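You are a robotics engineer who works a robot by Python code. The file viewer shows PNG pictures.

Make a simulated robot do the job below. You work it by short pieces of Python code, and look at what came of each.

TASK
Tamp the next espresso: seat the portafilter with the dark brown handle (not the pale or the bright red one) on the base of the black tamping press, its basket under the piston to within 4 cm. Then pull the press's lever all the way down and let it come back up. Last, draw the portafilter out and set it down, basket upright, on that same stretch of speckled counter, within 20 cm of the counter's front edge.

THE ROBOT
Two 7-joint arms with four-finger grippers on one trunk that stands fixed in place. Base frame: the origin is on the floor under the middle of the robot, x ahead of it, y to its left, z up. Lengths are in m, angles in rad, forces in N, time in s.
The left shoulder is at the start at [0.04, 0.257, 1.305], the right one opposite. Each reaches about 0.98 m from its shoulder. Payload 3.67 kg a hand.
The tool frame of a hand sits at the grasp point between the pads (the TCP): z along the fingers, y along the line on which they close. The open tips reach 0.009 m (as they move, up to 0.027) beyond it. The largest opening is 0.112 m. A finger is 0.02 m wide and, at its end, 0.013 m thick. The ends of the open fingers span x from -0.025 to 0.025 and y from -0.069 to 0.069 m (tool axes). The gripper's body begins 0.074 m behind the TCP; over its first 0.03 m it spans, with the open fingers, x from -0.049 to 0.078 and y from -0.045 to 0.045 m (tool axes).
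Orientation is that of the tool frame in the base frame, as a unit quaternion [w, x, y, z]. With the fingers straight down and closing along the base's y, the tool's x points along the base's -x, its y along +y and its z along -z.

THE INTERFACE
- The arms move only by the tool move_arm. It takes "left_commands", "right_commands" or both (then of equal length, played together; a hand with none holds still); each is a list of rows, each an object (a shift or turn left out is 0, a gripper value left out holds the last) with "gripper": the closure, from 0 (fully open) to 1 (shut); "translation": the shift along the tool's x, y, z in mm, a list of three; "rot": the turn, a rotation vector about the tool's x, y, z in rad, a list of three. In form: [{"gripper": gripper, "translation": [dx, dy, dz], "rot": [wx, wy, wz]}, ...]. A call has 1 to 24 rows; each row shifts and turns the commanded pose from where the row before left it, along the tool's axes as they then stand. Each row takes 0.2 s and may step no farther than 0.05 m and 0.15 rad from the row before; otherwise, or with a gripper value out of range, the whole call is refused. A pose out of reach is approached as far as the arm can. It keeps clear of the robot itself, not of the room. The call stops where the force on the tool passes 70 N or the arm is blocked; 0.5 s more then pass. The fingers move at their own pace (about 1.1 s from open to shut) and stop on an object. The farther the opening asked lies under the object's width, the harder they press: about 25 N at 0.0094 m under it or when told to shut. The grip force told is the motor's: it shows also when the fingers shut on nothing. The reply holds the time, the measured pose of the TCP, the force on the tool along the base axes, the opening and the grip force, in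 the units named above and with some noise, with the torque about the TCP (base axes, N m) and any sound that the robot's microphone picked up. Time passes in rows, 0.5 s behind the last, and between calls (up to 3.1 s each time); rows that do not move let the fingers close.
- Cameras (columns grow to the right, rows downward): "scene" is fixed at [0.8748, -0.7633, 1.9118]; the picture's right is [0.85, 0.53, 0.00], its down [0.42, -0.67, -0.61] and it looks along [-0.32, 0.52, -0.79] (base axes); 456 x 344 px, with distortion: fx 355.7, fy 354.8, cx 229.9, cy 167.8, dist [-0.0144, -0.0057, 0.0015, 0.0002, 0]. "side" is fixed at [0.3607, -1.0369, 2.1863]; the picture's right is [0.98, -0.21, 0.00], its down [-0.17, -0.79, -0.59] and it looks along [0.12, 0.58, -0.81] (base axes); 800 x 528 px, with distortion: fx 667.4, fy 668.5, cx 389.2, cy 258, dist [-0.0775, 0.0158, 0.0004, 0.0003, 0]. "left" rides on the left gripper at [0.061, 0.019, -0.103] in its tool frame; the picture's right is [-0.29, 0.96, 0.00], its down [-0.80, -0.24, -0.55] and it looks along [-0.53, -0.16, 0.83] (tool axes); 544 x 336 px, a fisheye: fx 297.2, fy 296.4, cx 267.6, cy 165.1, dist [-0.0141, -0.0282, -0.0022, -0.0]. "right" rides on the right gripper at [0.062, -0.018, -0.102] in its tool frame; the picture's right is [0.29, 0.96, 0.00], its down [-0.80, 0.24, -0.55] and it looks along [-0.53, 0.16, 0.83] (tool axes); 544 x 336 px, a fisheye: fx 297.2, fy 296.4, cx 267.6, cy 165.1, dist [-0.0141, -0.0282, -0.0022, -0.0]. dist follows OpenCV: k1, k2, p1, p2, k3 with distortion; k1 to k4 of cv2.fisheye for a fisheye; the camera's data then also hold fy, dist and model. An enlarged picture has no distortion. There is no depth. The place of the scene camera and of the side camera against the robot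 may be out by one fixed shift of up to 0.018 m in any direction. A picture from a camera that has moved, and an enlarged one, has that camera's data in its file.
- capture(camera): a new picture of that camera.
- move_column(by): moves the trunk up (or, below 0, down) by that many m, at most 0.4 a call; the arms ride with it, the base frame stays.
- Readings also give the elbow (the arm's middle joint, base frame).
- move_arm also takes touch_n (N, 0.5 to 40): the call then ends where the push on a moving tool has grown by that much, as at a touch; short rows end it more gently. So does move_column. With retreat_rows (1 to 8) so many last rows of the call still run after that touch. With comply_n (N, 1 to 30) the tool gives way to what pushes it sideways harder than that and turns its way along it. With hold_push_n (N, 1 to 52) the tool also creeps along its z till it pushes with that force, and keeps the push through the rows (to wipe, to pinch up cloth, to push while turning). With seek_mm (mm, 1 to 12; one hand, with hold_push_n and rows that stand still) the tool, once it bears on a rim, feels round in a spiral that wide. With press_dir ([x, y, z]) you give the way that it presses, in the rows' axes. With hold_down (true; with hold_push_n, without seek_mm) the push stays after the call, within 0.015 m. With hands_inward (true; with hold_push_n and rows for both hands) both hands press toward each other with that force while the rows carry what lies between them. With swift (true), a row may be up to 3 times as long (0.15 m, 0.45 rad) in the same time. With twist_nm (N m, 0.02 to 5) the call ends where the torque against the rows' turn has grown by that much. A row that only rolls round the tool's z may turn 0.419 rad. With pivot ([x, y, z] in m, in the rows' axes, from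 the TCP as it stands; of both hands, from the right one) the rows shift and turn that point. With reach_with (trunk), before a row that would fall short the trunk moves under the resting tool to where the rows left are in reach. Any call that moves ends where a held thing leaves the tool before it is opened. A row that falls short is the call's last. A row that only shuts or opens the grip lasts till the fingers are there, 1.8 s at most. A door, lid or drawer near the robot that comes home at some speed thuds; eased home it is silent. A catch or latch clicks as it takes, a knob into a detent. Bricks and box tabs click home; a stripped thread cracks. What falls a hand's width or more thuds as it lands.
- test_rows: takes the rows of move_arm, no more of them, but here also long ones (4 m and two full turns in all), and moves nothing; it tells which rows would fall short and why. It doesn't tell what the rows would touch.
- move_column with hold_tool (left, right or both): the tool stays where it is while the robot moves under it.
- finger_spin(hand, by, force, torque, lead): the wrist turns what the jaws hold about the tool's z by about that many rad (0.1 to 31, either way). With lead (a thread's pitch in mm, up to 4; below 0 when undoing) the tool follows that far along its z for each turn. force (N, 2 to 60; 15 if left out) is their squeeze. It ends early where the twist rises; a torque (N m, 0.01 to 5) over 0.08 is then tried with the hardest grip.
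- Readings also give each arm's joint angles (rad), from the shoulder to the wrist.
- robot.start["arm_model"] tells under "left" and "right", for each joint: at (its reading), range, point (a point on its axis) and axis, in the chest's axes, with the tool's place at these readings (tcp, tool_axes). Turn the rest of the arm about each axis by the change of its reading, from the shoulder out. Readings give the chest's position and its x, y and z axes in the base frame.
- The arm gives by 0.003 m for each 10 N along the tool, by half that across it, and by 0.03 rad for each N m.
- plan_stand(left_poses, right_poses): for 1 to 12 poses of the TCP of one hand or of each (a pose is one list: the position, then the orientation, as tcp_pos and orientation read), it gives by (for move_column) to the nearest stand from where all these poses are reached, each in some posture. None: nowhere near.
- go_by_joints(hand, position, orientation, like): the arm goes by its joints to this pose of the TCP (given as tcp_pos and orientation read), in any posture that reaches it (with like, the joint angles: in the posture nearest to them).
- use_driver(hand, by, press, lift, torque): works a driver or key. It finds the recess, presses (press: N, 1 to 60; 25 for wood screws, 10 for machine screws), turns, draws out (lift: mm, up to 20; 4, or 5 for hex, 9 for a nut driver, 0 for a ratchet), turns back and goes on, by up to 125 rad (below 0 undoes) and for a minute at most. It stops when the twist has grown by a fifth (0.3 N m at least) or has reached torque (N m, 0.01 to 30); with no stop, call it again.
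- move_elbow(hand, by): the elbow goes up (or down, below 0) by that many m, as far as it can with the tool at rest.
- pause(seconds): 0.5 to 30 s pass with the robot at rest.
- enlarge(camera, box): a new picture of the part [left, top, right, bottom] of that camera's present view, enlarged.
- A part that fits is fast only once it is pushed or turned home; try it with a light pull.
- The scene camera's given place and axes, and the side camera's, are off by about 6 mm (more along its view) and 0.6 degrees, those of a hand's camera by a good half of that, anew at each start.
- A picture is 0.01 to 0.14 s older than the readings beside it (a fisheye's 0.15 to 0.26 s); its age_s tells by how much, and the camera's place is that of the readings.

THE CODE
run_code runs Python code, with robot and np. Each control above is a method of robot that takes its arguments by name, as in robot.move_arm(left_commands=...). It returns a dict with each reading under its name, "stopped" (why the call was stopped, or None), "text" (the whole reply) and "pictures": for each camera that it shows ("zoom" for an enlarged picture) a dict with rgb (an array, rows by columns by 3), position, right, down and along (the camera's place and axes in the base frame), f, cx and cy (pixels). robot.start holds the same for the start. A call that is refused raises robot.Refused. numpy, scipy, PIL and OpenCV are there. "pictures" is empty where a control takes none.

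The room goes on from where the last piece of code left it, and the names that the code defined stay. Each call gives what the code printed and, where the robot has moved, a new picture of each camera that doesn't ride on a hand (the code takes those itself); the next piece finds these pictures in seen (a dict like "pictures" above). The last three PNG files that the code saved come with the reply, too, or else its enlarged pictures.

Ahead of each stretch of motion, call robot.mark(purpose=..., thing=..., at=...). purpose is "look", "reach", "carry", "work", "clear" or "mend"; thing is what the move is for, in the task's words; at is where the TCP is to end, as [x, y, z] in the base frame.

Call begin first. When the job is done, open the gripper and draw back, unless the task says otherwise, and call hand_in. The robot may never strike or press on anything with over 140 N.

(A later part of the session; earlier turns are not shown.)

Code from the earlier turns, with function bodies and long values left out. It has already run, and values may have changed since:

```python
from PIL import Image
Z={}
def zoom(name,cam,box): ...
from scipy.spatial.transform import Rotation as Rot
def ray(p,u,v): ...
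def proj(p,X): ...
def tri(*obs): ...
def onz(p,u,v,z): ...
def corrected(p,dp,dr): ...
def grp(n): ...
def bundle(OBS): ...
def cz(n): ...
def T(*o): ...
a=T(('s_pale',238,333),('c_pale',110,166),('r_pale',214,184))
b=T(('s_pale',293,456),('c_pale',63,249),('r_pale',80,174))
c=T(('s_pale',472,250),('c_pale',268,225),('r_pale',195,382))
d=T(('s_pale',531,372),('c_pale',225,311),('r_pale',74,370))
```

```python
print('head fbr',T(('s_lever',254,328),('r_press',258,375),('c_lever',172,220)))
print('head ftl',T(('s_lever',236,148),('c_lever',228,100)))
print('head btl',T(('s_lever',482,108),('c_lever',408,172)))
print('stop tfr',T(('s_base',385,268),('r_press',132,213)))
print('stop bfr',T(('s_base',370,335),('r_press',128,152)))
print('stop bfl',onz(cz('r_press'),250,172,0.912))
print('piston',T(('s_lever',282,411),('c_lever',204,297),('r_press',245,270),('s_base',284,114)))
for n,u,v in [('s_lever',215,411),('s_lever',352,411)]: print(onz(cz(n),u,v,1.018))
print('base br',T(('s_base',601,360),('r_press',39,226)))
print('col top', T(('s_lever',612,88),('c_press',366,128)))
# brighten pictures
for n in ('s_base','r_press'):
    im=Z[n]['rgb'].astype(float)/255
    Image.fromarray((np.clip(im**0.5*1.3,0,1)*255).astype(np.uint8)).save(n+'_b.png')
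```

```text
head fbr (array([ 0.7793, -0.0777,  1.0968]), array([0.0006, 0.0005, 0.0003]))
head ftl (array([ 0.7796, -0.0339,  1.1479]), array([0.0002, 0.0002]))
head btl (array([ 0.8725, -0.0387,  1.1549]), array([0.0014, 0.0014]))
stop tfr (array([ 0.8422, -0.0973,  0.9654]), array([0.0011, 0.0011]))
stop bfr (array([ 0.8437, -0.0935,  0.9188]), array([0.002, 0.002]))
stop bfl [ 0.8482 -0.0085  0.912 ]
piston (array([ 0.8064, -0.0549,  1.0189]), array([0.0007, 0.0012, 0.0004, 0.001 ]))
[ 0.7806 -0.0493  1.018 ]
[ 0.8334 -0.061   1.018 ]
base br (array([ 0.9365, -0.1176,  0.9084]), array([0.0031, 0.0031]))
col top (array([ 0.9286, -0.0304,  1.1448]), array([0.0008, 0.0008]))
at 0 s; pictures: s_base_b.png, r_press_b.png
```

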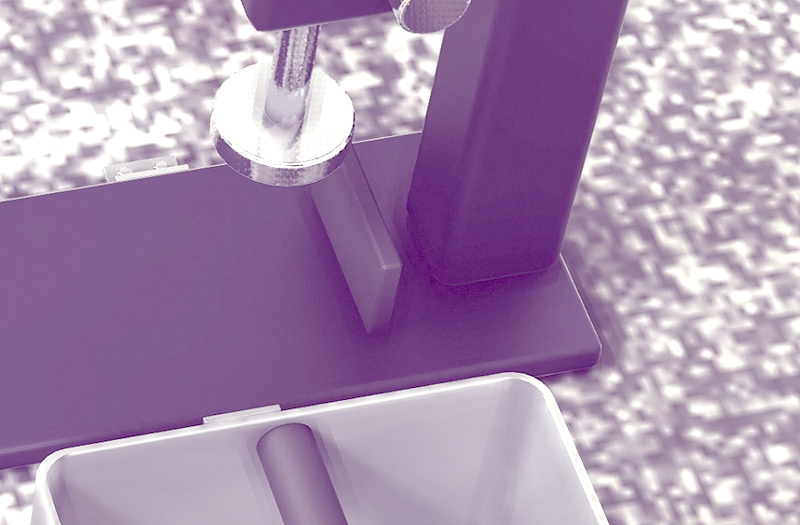

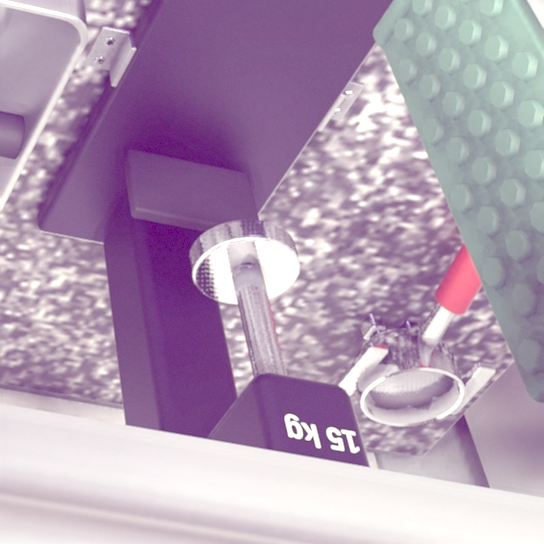

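```python
print('fridge side',onz(cz('s_full'),320,162,0.9),onz(cz('s_full'),556,128,0.9), onz(cz('l_full'),384,33,0.9))
AM=robot.start['arm_model']['right']
CH=np.array(robot.start['chest position']); CA=np.array(robot.start['chest axes'])
def fk(q):
    R=np.eye(3);t=np.zeros(3);pts=[];axs=[]
    for i in range(7):
        p=np.array(AM['point'][i]);a=np.array(AM['axis'][i]);a=a/np.linalg.norm(a)
        pts.append(R@p+t);axs.append(R@a)
        Ri=Rot.from_rotvec(a*(q[i]-AM['at'][i])).as_matrix()
        t=R@(p-Ri@p)+t;R=R@Ri
    B=CA.T
    return CH+B@(R@np.array(AM['tcp'])+t), B@R@np.array(AM['tool_axes']).T, CH+np.array(pts)@B.T, np.array(axs)@B.T
print(fk(AM['at'])[:2])
def boxpts(lo,hi,n=4):
    g=np.stack(np.meshgrid(*[np.linspace(l,h,n) for l,h in zip(lo,hi)],indexing='ij'),-1).reshape(-1,3);return g
def handpts(w):
    tip=0.027 if w<0.04 else 0.027-0.018*((w-0.04)/0.072)**1.7
    P_={}
    P_['fing']=np.vstack([boxpts([-.025,s*w/2,-.02],[.025,s*(w/2+.013),tip],3) for s in(1,-1)]+[boxpts([-.027,s*w/2,-.045],[.027,s*(w/2+.026),tip-0.035],3) for s in(1,-1)])
    P_['body']=np.vstack([boxpts([-.03,-.045,-.15],[.03,.045,-.074]),boxpts([-.049,-.025,-.135],[-.03,.025,-.08],3)])
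    P_['cam']=boxpts([.05,-.038,-.13],[.088,0,-.09],3)
    return P_
def sdbox(X,lo,hi):
    lo=np.array(lo);hi=np.array(hi);d=np.maximum(lo-X,X-hi)
    return np.linalg.norm(np.maximum(d,0),axis=1)+np.minimum(d.max(1),0)
def sdcap(X,a,b,r):
    a=np.array(a);b=np.array(b);t=np.clip((X-a)@(b-a)/((b-a)@(b-a)),0,1)
    return np.linalg.norm(X-a-t[:,None]*(b-a),axis=1)-r
ENV={'counter':('b',[.40,-1.5,0],[1.05,.27,.9]),'tray':('b',[.487,-1.3,.9],[.75,-.703,.978]),
'mach':('b',[.59,-1.3,1.19],[1.05,-.692,1.405]),'machlow':('b',[.68,-1.3,.9],[1.05,-.692,1.2]),'wand':('c',[.594,-.77,1.11],[.6,-.77,1.2],.008),
'knob':('c',[.585,-.77,1.28],[.62,-.77,1.28],.03),'rail':('b',[.65,-.73,1.4],[1.05,-.70,1.6]),
'grinder':('b',[.705,-.58,1.05],[1.0,-.43,1.215]),'hopper':('c',[.88,-.5,1.25],[.88,-.5,1.4],.09),'scale':('b',[.556,-.562,.9],[.8,-.444,.925]),
'knock':('b',[.662,-.37,.9],[.86,-.188,1.012]),'tamper':('c',[.507,-.024,.9],[.507,-.024,.965],.03),
'paleh':('c',[.508,-.205,.91],[.526,-.31,.935],.012),'paleb':('c',[.536,-.364,.91],[.536,-.364,.925],.052),
'pbase':('b',[.627,-.118,.9],[.937,.011,.913]),'stop':('b',[.843,-.098,.9],[.853,-.01,.966]),'head':('b',[.778,-.081,1.092],[.93,-.028,1.155]),
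'piston':('b',[.779,-.082,1.003],[.834,-.027,1.02]),'rod':('c',[.806,-.054,1.03],[.806,-.054,1.1],.008),'lever':('c',[.712,-.096,1.199],[.837,-.098,1.122],.013),
'fridge':('b',[.36,.265,0],[1.1,1.0,2.0]),'lefthand':('b',[.26,-.015,1.31],[.40,.13,1.6])}
def sd(X,k):
    e=ENV[k];return sdbox(X,e[1],e[2]) if e[0]=='b' else sdcap(X,*e[1:])
def clear(p,R,w,extra=None,skip=(),n=4):
    out=[];H=handpts(w)
    parts={k:(v@R.T+p,0) for k,v in H.items()}
    parts['wrist']=(np.array([p+R@[0,0,-.2215]]),.065);parts['flange']=(np.array([p+R@[0,0,-.165]]),.042)
    if extra: parts.update(extra)
    for k,(X,r) in parts.items():
        for e in ENV:
            if e in skip: continue
            out.append((round(float(sd(X,e).min()-r),4),k,e))
    return sorted(out)[:n]
def Rpf(yaw,pitch): return (Rot.from_euler('z',yaw,degrees=True)*Rot.from_euler('y',-pitch,degrees=True)).as_matrix()
HS=np.array([-.068,0,-.0257]);HT=np.array([-.163,0,-.0455]);HU=(HS-HT)/np.linalg.norm(HS-HT)
R_down=np.diag([-1.,1,-1])
def grasp(s,pitch,roll,back=0.018):
    # tool pose in the portafilter frame: s from the handle's neck end; pitch back from vertical; roll to its left about the handle
    Rg=Rot.from_rotvec(-np.radians(roll)*HU).as_matrix()@Rot.from_euler('y',-pitch,degrees=True).as_matrix()@R_down
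    return HS-s*HU-back*Rg[:,2],Rg
PF0=(np.array([.635,-.5406,.9828]),Rpf(76.6,10))
def W(F,g): return F[0]+F[1]@g[0],F[1]@g[1]
for s_,pi_,ro,ya in [(.03,5,15,0),(.03,8,15,0),(.03,8,20,0),(.03,8,15,-10),(.03,12,15,0),(.03,12,10,-10),(.03,15,15,0),(.035,8,12,-10),(.03,5,20,0)]:
    g=grasp(s_,pi_,ro)
    print(s_,pi_,ro,ya,'\n  pick',clear(*W(PF0,g),.05),'\n  press',clear(*W((np.array([.8064,-.0545,.967]),Rpf(ya,0)),g),.04))
```

```text
fridge side [0.4514 0.2669 0.9   ] [1.1229 0.2569 0.9   ] [0.4065 0.2623 0.9   ]
(array([ 0.3543, -0.3596,  1.3324]), array([[-1.    ,  0.0011,  0.0037],
       [ 0.0011,  1.    ,  0.0002],
       [-0.0037,  0.0002, -1.    ]]))
0.03 5 15 0 
  pick [(-0.0028, 'wrist', 'mach'), (0.011, 'fing', 'counter'), (0.0254, 'fing', 'tray'), (0.0297, 'fing', 'scale')] 
  press [(0.0029, 'fing', 'pbase'), (0.0159, 'fing', 'counter'), (0.0305, 'wrist', 'head'), (0.0323, 'body', 'piston')]
0.03 8 15 0 
  pick [(-0.0011, 'wrist', 'mach'), (0.0099, 'fing', 'counter'), (0.0233, 'fing', 'tray'), (0.0285, 'cam', 'tray')] 
  press [(0.0017, 'fing', 'pbase'), (0.0147, 'fing', 'counter'), (0.0364, 'wrist', 'lever'), (0.0379, 'body', 'piston')]
0.03 8 20 0 
  pick [(0.0072, 'fing', 'counter'), (0.0188, 'wrist', 'mach'), (0.0238, 'fing', 'tray'), (0.0257, 'cam', 'tray')] 
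  press [(-0.0008, 'fing', 'pbase'), (0.0122, 'fing', 'counter'), (0.0368, 'body', 'piston'), (0.0417, 'body', 'head')]
0.03 8 15 -10 
  pick [(-0.0011, 'wrist', 'mach'), (0.0099, 'fing', 'counter'), (0.0233, 'fing', 'tray'), (0.0285, 'cam', 'tray')] 
  press [(0.0017, 'fing', 'pbase'), (0.0147, 'fing', 'counter'), (0.0341, 'body', 'piston'), (0.0384, 'body', 'head')]
0.03 12 15 0 
  pick [(0.0047, 'wrist', 'mach'), (0.0086, 'fing', 'counter'), (0.0203, 'cam', 'tray'), (0.0209, 'fing', 'tray')] 
  press [(0.0001, 'fing', 'pbase'), (0.0131, 'fing', 'counter'), (0.0434, 'wrist', 'lever'), (0.0454, 'body', 'piston')]
0.03 12 10 -10 
  pick [(-0.0129, 'wrist', 'mach'), (0.0054, 'wrist', 'wand'), (0.0114, 'fing', 'counter'), (0.0195, 'fing', 'tray')] 
  press [(0.0027, 'fing', 'pbase'), (0.0157, 'fing', 'counter'), (0.0426, 'wrist', 'lever'), (0.0429, 'body', 'piston')]
0.03 15 15 0 
  pick [(0.0076, 'fing', 'counter'), (0.0097, 'wrist', 'mach'), (0.014, 'cam', 'tray'), (0.0157, 'wrist', 'wand')] 
  press [(-0.001, 'fing', 'pbase'), (0.012, 'fing', 'counter'), (0.0498, 'wrist', 'lever'), (0.051, 'body', 'piston')]
0.035 8 12 -10 
  pick [(-0.0107, 'wrist', 'mach'), (0.0098, 'fing', 'counter'), (0.0187, 'fing', 'tray'), (0.0194, 'wrist', 'wand')] 
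  press [(0.0022, 'fing', 'pbase'), (0.0152, 'fing', 'counter'), (0.0388, 'body', 'piston'), (0.0415, 'wrist', 'head')]
0.03 5 20 0 
  pick [(0.0082, 'fing', 'counter'), (0.0174, 'wrist', 'mach'), (0.0261, 'fing', 'tray'), (0.0291, 'fing', 'scale')] 
  press [(0.0003, 'fing', 'pbase'), (0.0133, 'fing', 'counter'), (0.0311, 'body', 'piston'), (0.0334, 'body', 'head')]
at 0 s; pictures: none, as the robot has not moved
```

```python
from scipy.spatial.transform import Slerp
def qR(q): return Rot.from_quat([q[1],q[2],q[3],q[0]]).as_matrix()
def Rq(R): q=Rot.from_matrix(R).as_quat(); return [q[3],q[0],q[1],q[2]]
last=robot.start
def cur(): return np.array(last['right_tcp_pos']),qR(last['right_orientation'])
def torows(p0,R0_,poses):
    rows=[];p,R=p0,R0_
    for e in poses:
        r={'translation':(R.T@(e[0]-p)*1000).tolist(),'rot':Rot.from_matrix(R.T@e[1]).as_rotvec().tolist()}
        if len(e)>2 and e[2] is not None: r['gripper']=float(e[2])
        rows.append(r);p,R=e[0],e[1]
    return rows
def bez(P_,t):
    P_=[np.array(x,float) for x in P_]
    while len(P_)>1: P_=[(1-t)*a+t*b for a,b in zip(P_[:-1],P_[1:])]
    return P_[0]
def ease(n,a=0.25,b=0.3):
    u=(np.arange(n)+.5)/n;v=np.minimum(1,np.minimum(u/a if a else 1,(1-u)/b if b else 1))*.85+.15
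    return np.cumsum(v)/v.sum()
def curve(ctrl,Ra,Rb,n,r0=0,r1=1,a=.25,b=.3):
    ts=np.linspace(0,1,400);X=np.array([bez(ctrl,t) for t in ts]);L=np.r_[0,np.cumsum(np.linalg.norm(np.diff(X,axis=0),axis=1))];L/=L[-1]
    sl=Slerp([0,1],Rot.from_matrix([Ra,Rb]));out=[]
    for s in ease(n,a,b):
        u=np.clip((s-r0)/(r1-r0),0,1); u=0.5*u+0.5*(3*u*u-2*u**3)
        out.append((bez(ctrl,np.interp(s,L,ts)),sl(u).as_matrix()))
    return out
def rowmax(rows): return max(np.linalg.norm(r['translation']) for r in rows),max(np.linalg.norm(r['rot']) for r in rows)
def ik(p,R,q0):
    q=np.array(q0,float);lo,hi=np.array(AM['range']).T
    for _ in range(60):
        pp,RR,pts,ax=fk(q);e=np.r_[p-pp,Rot.from_matrix(R@RR.T).as_rotvec()]
        if np.linalg.norm(e)<1e-5:break
        J=np.vstack([np.cross(ax,pp-pts).T,ax.T]);dq=J.T@np.linalg.solve(J@J.T+1e-5*np.eye(6),e)
        q=np.clip(q+dq*min(1,.2/np.abs(dq).max()),lo+.02,hi-.02)
    return q,np.linalg.norm(e),pts
def simulate(poses,q0,w,skip=(),held=None,verbose=True):
    q=q0
    for i,e in enumerate(poses):
        q,err,pts=ik(e[0],e[1],q)
        ex={'fore':(np.linspace(pts[3],pts[5],10)[:-1],.055)}
        if held is not None:
            Rf=e[1]@held[1].T; pf=e[0]-Rf@held[0]; ex['pf']=(PFPTS@Rf.T+pf,0)
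        if verbose: print(i,np.round(e[0],3),np.round(q,2),'err%.3f'%err,'elb',np.round(pts[3],2),clear(e[0],e[1],w,ex,skip,2))
    return q
th=np.linspace(0,2*np.pi,12,endpoint=False)
PFPTS=np.vstack([np.c_[.035*np.cos(th),.035*np.sin(th),0*th],np.c_[.033*np.cos(th),.033*np.sin(th),0*th-.03],np.c_[.015*np.cos(th),.015*np.sin(th),0*th-.055],
  boxpts([-.027,-.046,-.011],[.027,.046,-.005],2),np.linspace(HS,HT,5)-[0,0,.01]])
G=grasp(.027,6,22,.019)
pg,Rg=W(PF0,G);print(pg,Rg,clear(pg,Rg,.05),clear(*W((np.array([.8064,-.0545,.967]),Rpf(0,0)),G),.04))
ppre=pg-0.085*Rg[:,2]
p0,R0c=cur()
poses=curve([p0,p0+[.06,-.10,-.04],ppre-.10*Rg[:,2]+[-.02,.02,0],ppre],R0c,Rg,16,0,.92)
rows=torows(p0,R0c,poses);print(rowmax(rows))
q1=simulate(poses+[(pg,Rg)],last['right_joint angles'],.06)
print(robot.test_rows(right_commands=torows(p0,R0c,poses+[(pg,Rg)]))['text'])
```

```text
[ 0.6067 -0.6288  0.9527] [[-0.2588 -0.8697  0.4202]
 [-0.9237  0.35    0.1556]
 [-0.2824 -0.3479 -0.894 ]] [(0.0088, 'fing', 'counter'), (0.0256, 'wrist', 'mach'), (0.0263, 'fing', 'scale'), (0.0286, 'fing', 'tray')] [(0.0005, 'fing', 'pbase'), (0.0135, 'fing', 'counter'), (0.031, 'body', 'piston'), (0.0336, 'body', 'head')]
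(np.float64(38.65409891671968), np.float64(0.14580289974089936))
0 [ 0.364 -0.368  1.326] [ 0.22  1.95  0.29  2.14 -0.96  1.77 -2.51] err0.000 elb [ 0.04 -0.58  1.45] [(0.2883, 'wrist', 'lefthand'), (0.2969, 'fing', 'lefthand')]
1 [ 0.373 -0.383  1.319] [ 0.23  1.92  0.27  2.13 -1.02  1.78 -2.56] err0.000 elb [ 0.04 -0.59  1.44] [(0.302, 'wrist', 'lefthand'), (0.3103, 'fing', 'lefthand')]
2 [ 0.384 -0.403  1.307] [ 0.26  1.86  0.22  2.11 -1.1   1.79 -2.65] err0.000 elb [ 0.04 -0.59  1.41] [(0.2929, 'fing', 'mach'), (0.2984, 'fing', 'grinder')]
3 [ 0.399 -0.429  1.29 ] [ 0.32  1.75  0.14  2.09 -1.23  1.82 -2.78] err0.000 elb [ 0.05 -0.6   1.38] [(0.2632, 'fing', 'mach'), (0.2753, 'body', 'mach')]
4 [ 0.416 -0.457  1.269] [ 0.34  1.47  0.19  2.07 -1.47  1.99 -2.93] err0.000 elb [ 0.08 -0.61  1.29] [(0.2318, 'fing', 'mach'), (0.2465, 'body', 'mach')]
5 [ 0.432 -0.484  1.247] [ 0.12  1.39  0.4   2.04 -1.59  1.96 -2.98] err0.168 elb [ 0.07 -0.61  1.26] [(0.2024, 'fing', 'mach'), (0.2194, 'body', 'mach')]
6 [ 0.448 -0.511  1.223] [-0.16  1.38  0.62  2.01 -1.64  1.84 -2.98] err0.391 elb [ 0.06 -0.61  1.25] [(0.1753, 'fing', 'mach'), (0.1938, 'body', 'mach')]
7 [ 0.464 -0.536  1.199] [-0.4   1.37  0.78  1.96 -1.66  1.71 -2.98] err0.607 elb [ 0.04 -0.61  1.25] [(0.1472, 'fing', 'mach'), (0.1684, 'body', 'mach')]
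8 [ 0.48  -0.56   1.173] [-0.57  1.37  0.88  1.9  -1.65  1.57 -2.98] err0.816 elb [ 0.03 -0.61  1.25] [(0.117, 'fing', 'mach'), (0.1412, 'body', 'mach')]
9 [ 0.496 -0.582  1.146] [-0.69  1.38  0.91  1.82 -1.62  1.44 -2.98] err1.017 elb [ 0.03 -0.61  1.26] [(0.0913, 'fing', 'mach'), (0.1139, 'body', 'mach')]
10 [ 0.514 -0.603  1.118] [-0.72  1.4   0.86  1.73 -1.58  1.32 -2.98] err1.207 elb [ 0.03 -0.61  1.26] [(0.0711, 'fing', 'mach'), (0.0869, 'body', 'mach')]
11 [ 0.531 -0.62   1.091] [-0.68  1.44  0.74  1.64 -1.52  1.21 -2.98] err1.372 elb [ 0.04 -0.61  1.27] [(0.0644, 'fing', 'mach'), (0.0675, 'body', 'mach')]
12 [ 0.545 -0.632  1.068] [-0.6   1.49  0.57  1.55 -1.44  1.12 -2.98] err1.492 elb [ 0.06 -0.61  1.28] [(0.0576, 'body', 'mach'), (0.0725, 'fing', 'mach')]
13 [ 0.557 -0.638  1.049] [-0.63  1.58  0.49  1.49 -1.33  1.02 -2.98] err1.558 elb [ 0.07 -0.61  1.3 ] [(0.0523, 'body', 'mach'), (0.0609, 'cam', 'wand')]
14 [ 0.566 -0.641  1.036] [-0.86  1.63  0.65  1.45 -1.27  0.96 -2.98] err1.589 elb [ 0.09 -0.61  1.31] [(0.049, 'body', 'mach'), (0.0507, 'fing', 'tray')]
15 [ 0.571 -0.642  1.029] [-1.07  1.64  0.85  1.43 -1.26  0.95 -2.98] err1.599 elb [ 0.09 -0.61  1.31] [(0.0446, 'fing', 'tray'), (0.0459, 'body', 'mach')]
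16 [ 0.607 -0.629  0.953] [-1.13  1.84  1.08  1.1  -0.88  1.13 -2.98] err1.832 elb [ 0.16 -0.59  1.34] [(0.0083, 'fing', 'counter'), (0.0247, 'fing', 'scale')]
right hand would fall short: row 6, 7, 8, 9, 10, 11, 12, 13, 14, 15, 16, 17 (row 6: joint 7 at its end (1 is at the shoulder); short by 0.027 m and 0.087 rad; another posture of the arm reaches the last pose; with reach_with the robot looks for a place from which the rows are in reach)
at 0 s; pictures: scene, side
```

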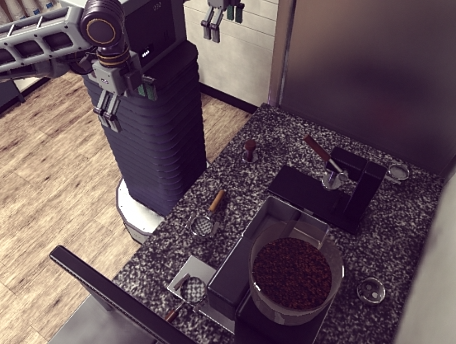

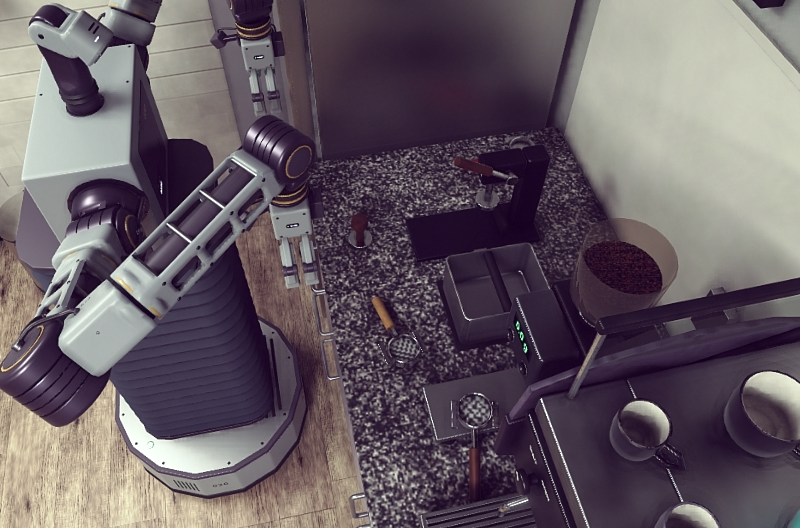

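```python
R_down=np.diag([1.,-1,-1])
PRESS=(np.array([.8064,-.0545,.967]),Rpf(0,0))
for s_,pi_,ro in [(.027,6,22),(.027,10,20),(.027,12,18),(.027,14,20),(.025,12,20),(.027,18,18)]:
    g=grasp(s_,pi_,ro,.019)
    print(s_,pi_,ro,'\n  pick',clear(*W(PF0,g),.05),'\n  press',clear(*W(PRESS,g),.04))
G=grasp(.026,11,20,.019)
pg,Rg=W(PF0,G)
ppre=pg-0.085*Rg[:,2]
poses=curve([p0,p0+[.06,-.10,-.04],ppre-.10*Rg[:,2]+[-.02,.02,0],ppre],R0c,Rg,22,0,.95,.15,.2)
rows=torows(p0,R0c,poses);print(rowmax(rows), np.degrees(Rot.from_matrix(R0c.T@Rg).as_rotvec()))
q1=simulate(poses+[(pg,Rg)],last['right_joint angles'],.06)
pp,Rp=W(PRESS,G)
ps2=curve([pg,pg+[-.08,0,.15],pp+[-.25,-.1,.15],pp+[-.12,0,.02],pp],Rg,Rp,20,0.1,.8)
q2=simulate(ps2,q1,.022,held=G)
print(robot.test_rows(right_commands=torows(p0,R0c,poses[1::2]+[(pg,Rg)]+ps2[1::2]))['text'])
```

```text
, (0.0198, 'wrist', 'mach'), (0.0251, 'fing', 'tray'), (0.0264, 'fing', 'scale')] 
  press [(-0.0001, 'fing', 'pbase'), (0.0129, 'fing', 'counter'), (0.0239, 'cam', 'head'), (0.0333, 'cam', 'piston')]
0.027 12 18 
  pick [(0.0089, 'fing', 'counter'), (0.0146, 'wrist', 'mach'), (0.0235, 'fing', 'tray'), (0.024, 'body', 'tray')] 
  press [(0.0002, 'fing', 'pbase'), (0.0132, 'fing', 'counter'), (0.0218, 'cam', 'head'), (0.0361, 'cam', 'piston')]
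0.027 14 20 
  pick [(0.0072, 'fing', 'counter'), (0.0196, 'body', 'tray'), (0.0223, 'fing', 'tray'), (0.0255, 'wrist', 'mach')] 
  press [(-0.0015, 'fing', 'pbase'), (0.0115, 'fing', 'counter'), (0.0277, 'cam', 'head'), (0.0384, 'cam', 'piston')]
0.025 12 20 
  pick [(0.0086, 'fing', 'counter'), (0.0217, 'wrist', 'mach'), (0.0246, 'fing', 'scale'), (0.0252, 'body', 'tray')] 
  press [(-0.0004, 'fing', 'pbase'), (0.0126, 'fing', 'counter'), (0.0256, 'cam', 'head'), (0.036, 'cam', 'piston')]
0.027 18 18 
  pick [(0.007, 'fing', 'counter'), (0.0125, 'body', 'tray'), (0.0188, 'fing', 'tray'), (0.0228, 'wrist', 'wand')] 
  press [(-0.002, 'fing', 'pbase'), (0.011, 'fing', 'counter'), (0.0293, 'cam', 'head'), (0.0449, 'cam', 'piston')]
(np.float64(25.7201607101187), np.float64(0.1344054645146178)) [-32.9992  -3.0807 104.7484]
0 [ 0.363 -0.366  1.327] [ 0.22  1.96  0.29  2.14 -0.95  1.77 -2.48] err0.000 elb [ 0.04 -0.58  1.45] [(0.2875, 'wrist', 'lefthand'), (0.2946, 'fing', 'lefthand')]
1 [ 0.369 -0.377  1.321] [ 0.23  1.94  0.26  2.12 -0.97  1.77 -2.47] err0.000 elb [ 0.04 -0.58  1.44] [(0.3008, 'wrist', 'lefthand'), (0.305, 'fing', 'lefthand')]
2 [ 0.379 -0.393  1.313] [ 0.25  1.9   0.22  2.09 -1.01  1.77 -2.45] err0.000 elb [ 0.04 -0.59  1.43] [(0.3056, 'fing', 'mach'), (0.3102, 'body', 'mach')]
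3 [ 0.39  -0.413  1.301] [ 0.29  1.85  0.15  2.06 -1.06  1.77 -2.42] err0.000 elb [ 0.04 -0.59  1.41] [(0.2844, 'fing', 'mach'), (0.2863, 'body', 'mach')]
4 [ 0.401 -0.433  1.288] [ 0.34  1.8   0.07  2.02 -1.11  1.78 -2.37] err0.000 elb [ 0.04 -0.6   1.39] [(0.2596, 'body', 'mach'), (0.2605, 'wrist', 'mach')]
5 [ 0.411 -0.452  1.275] [ 0.43  1.75 -0.04  1.99 -1.16  1.77 -2.31] err0.000 elb [ 0.04 -0.6   1.37] [(0.2327, 'wrist', 'mach'), (0.2349, 'body', 'mach')]
6 [ 0.422 -0.471  1.261] [ 0.54  1.73 -0.19  1.95 -1.18  1.74 -2.26] err0.000 elb [ 0.04 -0.61  1.36] [(0.2061, 'wrist', 'mach'), (0.2128, 'body', 'mach')]
7 [ 0.432 -0.489  1.246] [ 0.57  1.77 -0.29  1.9  -1.16  1.66 -2.21] err0.000 elb [ 0.03 -0.61  1.37] [(0.1813, 'wrist', 'mach'), (0.1936, 'body', 'mach')]
8 [ 0.443 -0.507  1.231] [ 0.58  1.79 -0.37  1.86 -1.15  1.58 -2.16] err0.000 elb [ 0.03 -0.6   1.37] [(0.1591, 'wrist', 'mach'), (0.1766, 'body', 'mach')]
9 [ 0.453 -0.524  1.215] [ 0.58  1.8  -0.43  1.82 -1.13  1.51 -2.1 ] err0.000 elb [ 0.03 -0.6   1.38] [(0.1401, 'wrist', 'mach'), (0.1553, 'body', 'mach')]
10 [ 0.463 -0.542  1.199] [ 0.58  1.8  -0.48  1.78 -1.12  1.44 -2.04] err0.000 elb [ 0.03 -0.6   1.38] [(0.1249, 'wrist', 'mach'), (0.1353, 'body', 'mach')]
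11 [ 0.474 -0.558  1.183] [ 0.57  1.8  -0.52  1.74 -1.11  1.38 -1.97] err0.000 elb [ 0.03 -0.6   1.37] [(0.1133, 'wrist', 'mach'), (0.1189, 'body', 'mach')]
12 [ 0.485 -0.574  1.166] [ 0.56  1.79 -0.55  1.69 -1.1   1.32 -1.9 ] err0.000 elb [ 0.03 -0.61  1.37] [(0.1032, 'body', 'mach'), (0.104, 'wrist', 'mach')]
13 [ 0.496 -0.59   1.148] [ 0.54  1.77 -0.58  1.65 -1.1   1.26 -1.83] err0.000 elb [ 0.04 -0.61  1.36] [(0.0866, 'fing', 'mach'), (0.0891, 'body', 'mach')]
14 [ 0.507 -0.604  1.13 ] [ 0.52  1.74 -0.59  1.6  -1.11  1.21 -1.76] err0.000 elb [ 0.04 -0.61  1.35] [(0.0657, 'fing', 'mach'), (0.0723, 'body', 'mach')]
15 [ 0.518 -0.618  1.111] [ 0.51  1.7  -0.6   1.55 -1.12  1.17 -1.7 ] err0.000 elb [ 0.05 -0.61  1.34] [(0.0539, 'fing', 'mach'), (0.0589, 'body', 'mach')]
16 [ 0.53  -0.63   1.092] [ 0.49  1.65 -0.6   1.5  -1.15  1.14 -1.64] err0.000 elb [ 0.06 -0.61  1.33] [(0.055, 'body', 'mach'), (0.0567, 'fing', 'mach')]
17 [ 0.543 -0.64   1.072] [ 0.48  1.6  -0.59  1.45 -1.19  1.11 -1.58] err0.000 elb [ 0.07 -0.61  1.31] [(0.0506, 'body', 'mach'), (0.0535, 'wrist', 'knob')]
18 [ 0.554 -0.647  1.055] [ 0.49  1.54 -0.59  1.4  -1.23  1.1  -1.55] err0.000 elb [ 0.08 -0.61  1.29] [(0.0462, 'body', 'mach'), (0.0471, 'wrist', 'knob')]
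19 [ 0.562 -0.65   1.042] [ 0.5   1.49 -0.58  1.36 -1.27  1.11 -1.53] err0.000 elb [ 0.08 -0.61  1.28] [(0.0422, 'body', 'mach'), (0.0432, 'wrist', 'knob')]
20 [ 0.569 -0.651  1.033] [ 0.51  1.45 -0.58  1.33 -1.3   1.12 -1.54] err0.000 elb [ 0.09 -0.61  1.27] [(0.0399, 'body', 'mach'), (0.041, 'wrist', 'knob')]
21 [ 0.572 -0.651  1.027] [ 0.52  1.43 -0.58  1.32 -1.32  1.12 -1.54] err0.000 elb [ 0.1  -0.6   1.26] [(0.0371, 'body', 'mach'), (0.0379, 'fing', 'tray')]
22 [ 0.607 -0.63   0.953] [ 0.56  1.23 -0.61  1.19 -1.46  1.08 -1.56] err0.000 elb [ 0.13 -0.58  1.21] [(0.0082, 'fing', 'counter'), (0.0207, 'wrist', 'mach')]
0 [ 0.602 -0.629  0.963] [ 0.54  1.27 -0.6   1.23 -1.44  1.08 -1.54] err0.000 elb [ 0.13 -0.59  1.21] [(0.0099, 'pf', 'counter'), (0.0111, 'pf', 'scale')]
1 [ 0.592 -0.623  0.979] [ 0.51  1.32 -0.59  1.3  -1.41  1.07 -1.51] err0.000 elb [ 0.11 -0.59  1.23] [(0.0218, 'pf', 'tray'), (0.0263, 'pf', 'counter')]
2 [ 0.58  -0.609  0.999] [ 0.47  1.41 -0.58  1.41 -1.37  1.04 -1.45] err0.000 elb [ 0.1  -0.6   1.25] [(0.0364, 'pf', 'tray'), (0.0403, 'wrist', 'mach')]
3 [ 0.566 -0.582  1.019] [ 0.42  1.51 -0.58  1.56 -1.35  0.98 -1.32] err0.000 elb [ 0.08 -0.61  1.28] [(0.0572, 'pf', 'grinder'), (0.0611, 'fing', 'scale')]
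4 [ 0.552 -0.543  1.037] [ 0.4   1.61 -0.59  1.73 -1.41  0.91 -1.08] err0.000 elb [ 0.07 -0.61  1.31] [(0.0618, 'pf', 'grinder'), (0.071, 'pf', 'scale')]
5 [ 0.542 -0.497  1.049] [ 0.4   1.64 -0.57  1.9  -1.56  0.91 -0.75] err0.000 elb [ 0.06 -0.61  1.32] [(0.061, 'pf', 'paleb'), (0.0631, 'pf', 'knock')]
6 [ 0.534 -0.45   1.056] [ 0.4   1.59 -0.53  2.03 -1.77  1.02 -0.4 ] err0.000 elb [ 0.07 -0.61  1.31] [(0.0537, 'pf', 'knock'), (0.0595, 'pf', 'paleb')]
7 [ 0.53  -0.401  1.06 ] [ 0.44  1.43 -0.51  2.13 -1.98  1.24 -0.1 ] err0.000 elb [ 0.09 -0.6   1.26] [(0.0484, 'pf', 'knock'), (0.0535, 'fing', 'paleb')]
8 [ 0.528 -0.352  1.06 ] [ 0.53  1.22 -0.55  2.17 -2.16  1.5   0.13] err0.000 elb [ 0.13 -0.58  1.2 ] [(0.0401, 'pf', 'knock'), (0.049, 'fing', 'paleb')]
9 [ 0.53  -0.304  1.056] [ 0.63  1.01 -0.65  2.16 -2.31  1.73  0.33] err0.000 elb [ 0.18 -0.55  1.16] [(0.0295, 'pf', 'knock'), (0.0533, 'pf', 'paleb')]
10 [ 0.535 -0.256  1.05 ] [ 0.72  0.82 -0.75  2.1  -2.42  1.9   0.5 ] err0.000 elb [ 0.22 -0.5   1.13] [(0.0178, 'pf', 'knock'), (0.073, 'fing', 'paleb')]
11 [ 0.545 -0.209  1.041] [ 0.81  0.68 -0.87  2.   -2.47  1.99  0.68] err0.000 elb [ 0.26 -0.46  1.12] [(0.006, 'pf', 'knock'), (0.0731, 'pf', 'paleh')]
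12 [ 0.559 -0.164  1.028] [ 0.97  0.58 -1.06  1.86 -2.41  1.99  0.88] err0.001 elb [ 0.3  -0.43  1.14] [(0.002, 'pf', 'knock'), (0.0692, 'pf', 'paleh')]
13 [ 0.58  -0.123  1.013] [ 1.02  0.44 -1.13  1.69 -2.41  1.99  0.98] err0.000 elb [ 0.33 -0.38  1.14] [(0.0164, 'pf', 'knock'), (0.0558, 'fing', 'tamper')]
14 [ 0.605 -0.09   0.995] [ 1.05  0.32 -1.16  1.52 -2.44  1.95  0.98] err0.000 elb [ 0.34 -0.34  1.14] [(0.0409, 'pf', 'pbase'), (0.044, 'pf', 'piston')]
15 [ 0.633 -0.068  0.98 ] [ 1.07  0.23 -1.18  1.35 -2.47  1.88  0.95] err0.000 elb [ 0.35 -0.31  1.15] [(0.017, 'pf', 'piston'), (0.0255, 'pf', 'pbase')]
16 [ 0.659 -0.056  0.968] [ 1.1   0.16 -1.19  1.2  -2.48  1.82  0.91] err0.000 elb [ 0.36 -0.28  1.16] [(0.0136, 'pf', 'pbase'), (0.0174, 'fing', 'pbase')]
17 [ 0.682 -0.05   0.96 ] [ 1.13  0.09 -1.2   1.06 -2.49  1.76  0.86] err0.000 elb [ 0.36 -0.26  1.16] [(0.0056, 'pf', 'pbase'), (0.0094, 'fing', 'pbase')]
18 [ 0.699 -0.048  0.956] [ 1.15  0.05 -1.2   0.95 -2.49  1.71  0.82] err0.000 elb [ 0.37 -0.24  1.17] [(0.0006, 'pf', 'pbase'), (0.0049, 'fing', 'pbase')]
19 [ 0.71  -0.048  0.954] [ 1.16  0.02 -1.2   0.87 -2.49  1.68  0.8 ] err0.000 elb [ 0.37 -0.23  1.18] [(-0.0015, 'pf', 'pbase'), (0.0019, 'pf', 'stop')]
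every row is in reach
at 0 s; pictures: scene, side
```

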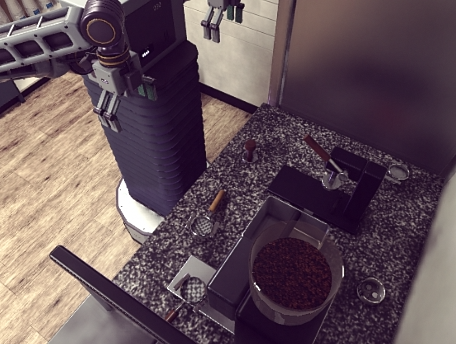

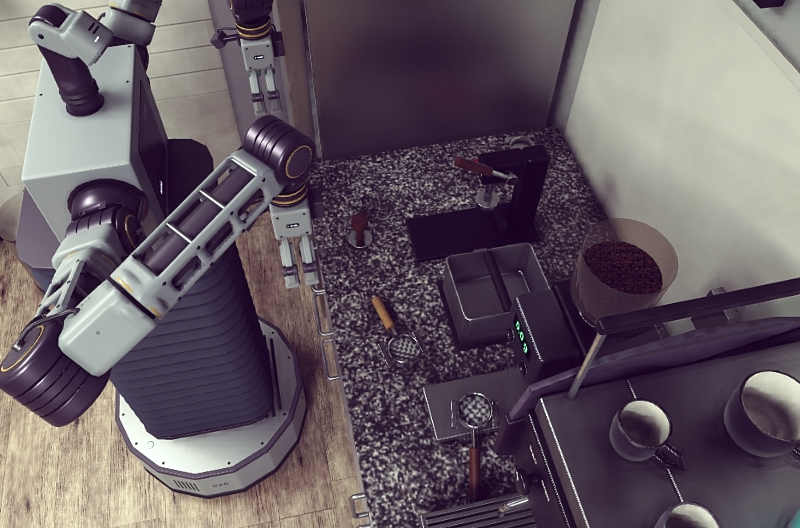

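```python
def show(r):
    print('stopped',r['stopped'],'t',r['time'],'tcp',r['right_tcp_pos'],'F',r['right_force'],'M',r['right_moment'],'w',r['right_width'],'gf',r['right_gripper_force'],'\n q',r['right_joint angles'],'elb',r['right_elbow'],'chest',r['chest position'])
def run(poses,**kw):
    global last
    p,R=cur();rows=torows(p,R,poses)
    last=robot.move_arm(right_commands=rows,**kw);show(last)
    p,R=cur();print(' err',p-poses[-1][0],np.degrees(Rot.from_matrix(R@poses[-1][1].T).as_rotvec()))
    return last
def cap(name,cam='right'):
    p=robot.capture(camera=cam)['pictures'][cam];Z[name]=p;Image.fromarray(p['rgb']).save(name+'.png');return p
G=grasp(.026,9,21,.019)
pg,Rg=W(PF0,G)
ppre=pg-0.085*Rg[:,2]
p0,R0c=cur()
poses=curve([p0,p0+[.06,-.10,-.04],ppre-.10*Rg[:,2]+[-.02,.02,0],ppre],R0c,Rg,20,0,.97,.12,.2)
poses=[(a,b,min(.5,.04*(i+1))) for i,(a,b) in enumerate(poses)]
print(rowmax(torows(p0,R0c,poses)))
robot.mark(purpose='reach',thing='portafilter with the dark brown handle',at=pg.tolist())
run(poses)
cap('r1_full')
```

```text
(np.float64(27.646703634269073), np.float64(0.14316954766877124))
stopped None t 5.1 tcp [0.5725, -0.6458, 1.0322] F [-0.3, -0.3, 0.6] M [0.0, -0.02, -0.05] w 0.0563 gf 0.0 
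 q [0.459, 1.484, -0.552, 1.391, -1.328, 1.073, -1.487] elb [0.0859, -0.6058, 1.2763] chest [0.0045, -0.0035, 1.3047]
 err [0.001  0.0009 0.0042] [0.0813 0.0283 0.2246]
at 5 s; pictures: scene, side, r1_full.png
```

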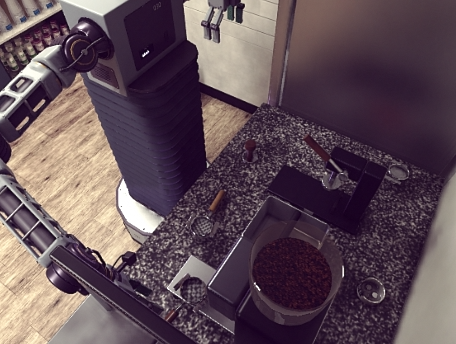

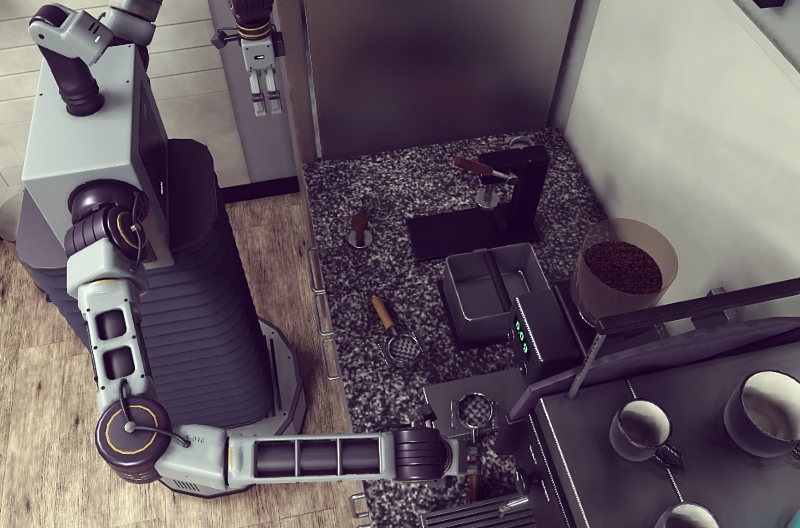

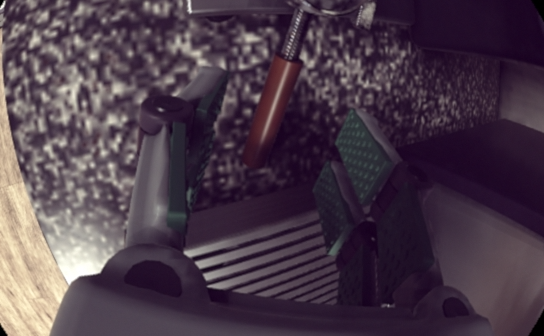

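```python
from PIL import ImageDraw
def overlay(p,curves,name,scale=1,gam=1):
    im=p['rgb'].astype(float)/255
    im=Image.fromarray((np.clip(im**gam,0,1)*255).astype(np.uint8));im=im.resize((im.width*scale,im.height*scale),Image.BICUBIC);d=ImageDraw.Draw(im)
    for X,col in curves:
        uv=(proj(p,X)+.5)*scale-.5
        if len(uv)==1: d.ellipse([uv[0,0]-2,uv[0,1]-2,uv[0,0]+2,uv[0,1]+2],outline=col)
        else: d.line([tuple(x) for x in uv],fill=col,width=1)
    im.save(name+'.png')
tt=np.linspace(0,2*np.pi,40)
def circ(c,ax,r):
    ax=np.array(ax,float);a=np.cross(ax,[0.1,1,.03]) if abs(ax[1])<.9 else np.cross(ax,[1,0,0]);a/=np.linalg.norm(a);b=np.cross(ax,a)
    return np.array(c)+r*(np.outer(np.cos(tt),a)+np.outer(np.sin(tt),b))
def pfcurves(F):
    cs=[circ([0,0,0],[0,0,1],.034),circ(HS,HU,.011),circ(HT,HU,.011),np.linspace(HS+.03*HU,HT,10)]
    for s in(1,-1): cs.append(np.array([[-.026,s*.045,-.006],[.026,s*.045,-.006],[.026,s*.034,-.006],[-.026,s*.034,-.006],[-.026,s*.045,-.006]]))
    return [(c@F[1].T+F[0],'cyan') for c in cs]
zoom('r1_a','right',[200,0,400,200])
overlay(Z['r1_a'],pfcurves(PF0),'r1_a',2,.7)
zoom('s_h1','side',[390,390,560,528])
overlay(cz('s_h1'),pfcurves(PF0)+[(np.array([cur()[0]]),'red')],'s_h1',1,.8)
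```

```text
r1_a (544, 544, 3) 664.4 175.3 459.0
s_h1 (525, 800, 3) 2466.5 77.5 -488.4
at 5 s; pictures: r1_a.png, s_h1.png
```

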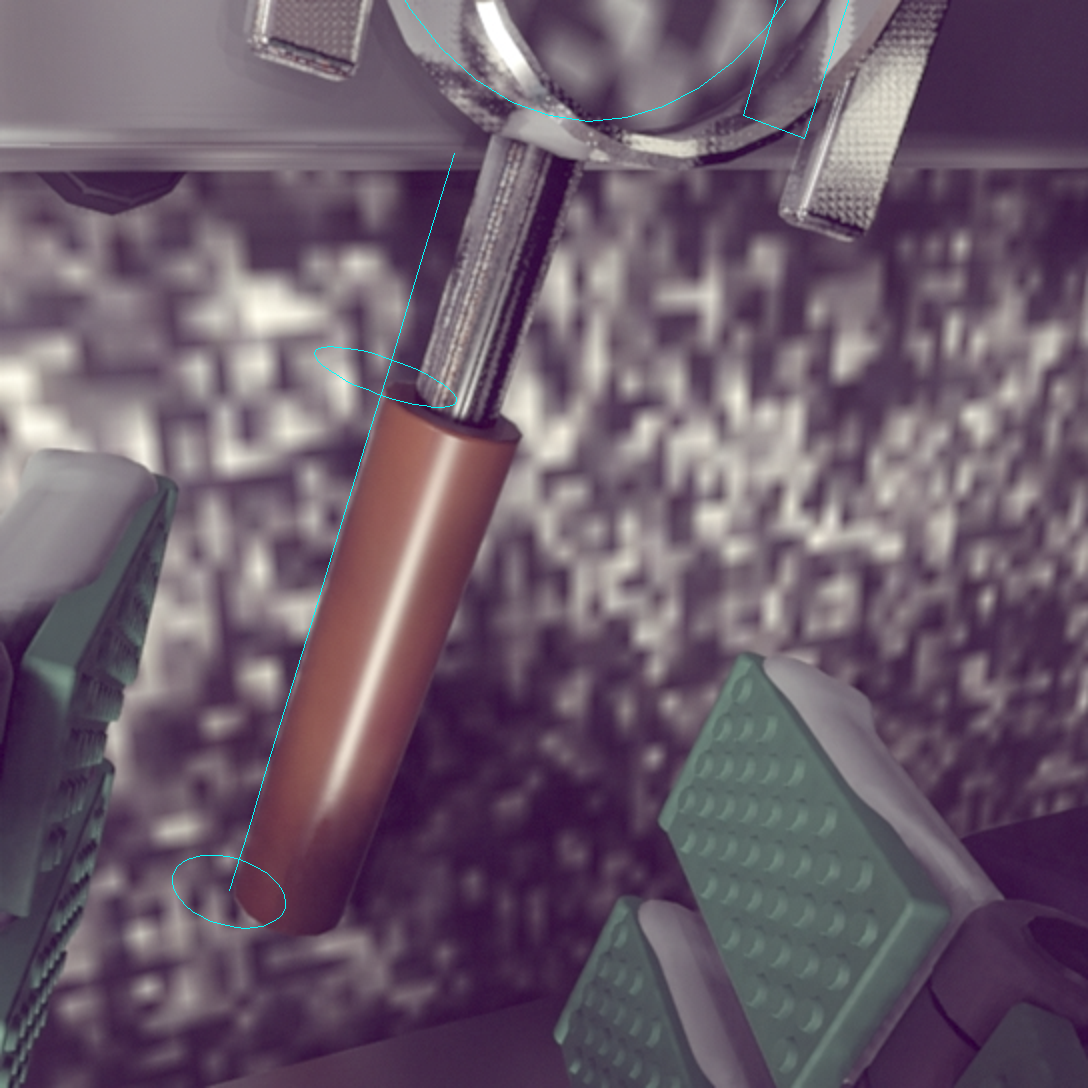

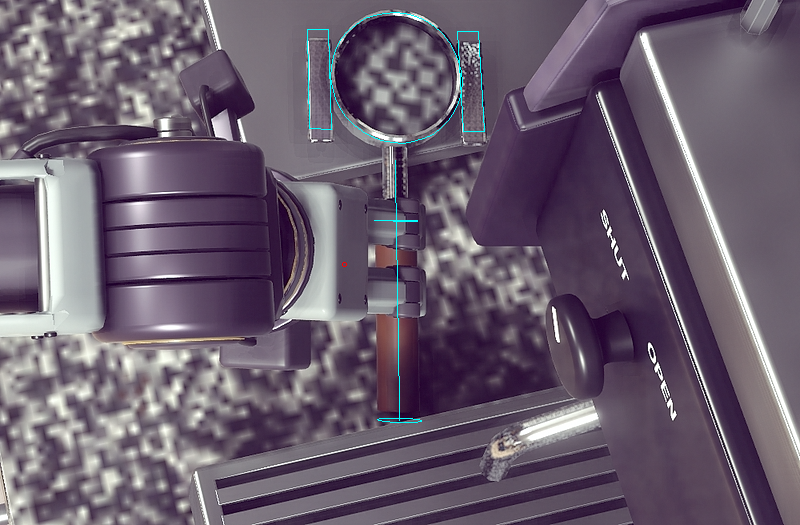

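```python
zoom('r1_b','right',[130,0,300,170])
overlay(Z['r1_b'],[],'r1_b',2,.7)
zoom('r1_c','right',[270,0,440,170])
overlay(Z['r1_c'],[],'r1_c',2,.7)
zoom('c_h1','scene',[90,230,230,344])
overlay(Z['c_h1'],[],'c_h1',2,.7)
```

```text
r1_b (544, 544, 3) 761.2 445.2 530.3
r1_c (544, 544, 3) 706.4 -6.0 529.0
c_h1 (347, 456, 3) 1072.2 439.8 -188.1
at 5 s; pictures: r1_b.png, r1_c.png, c_h1.png
```

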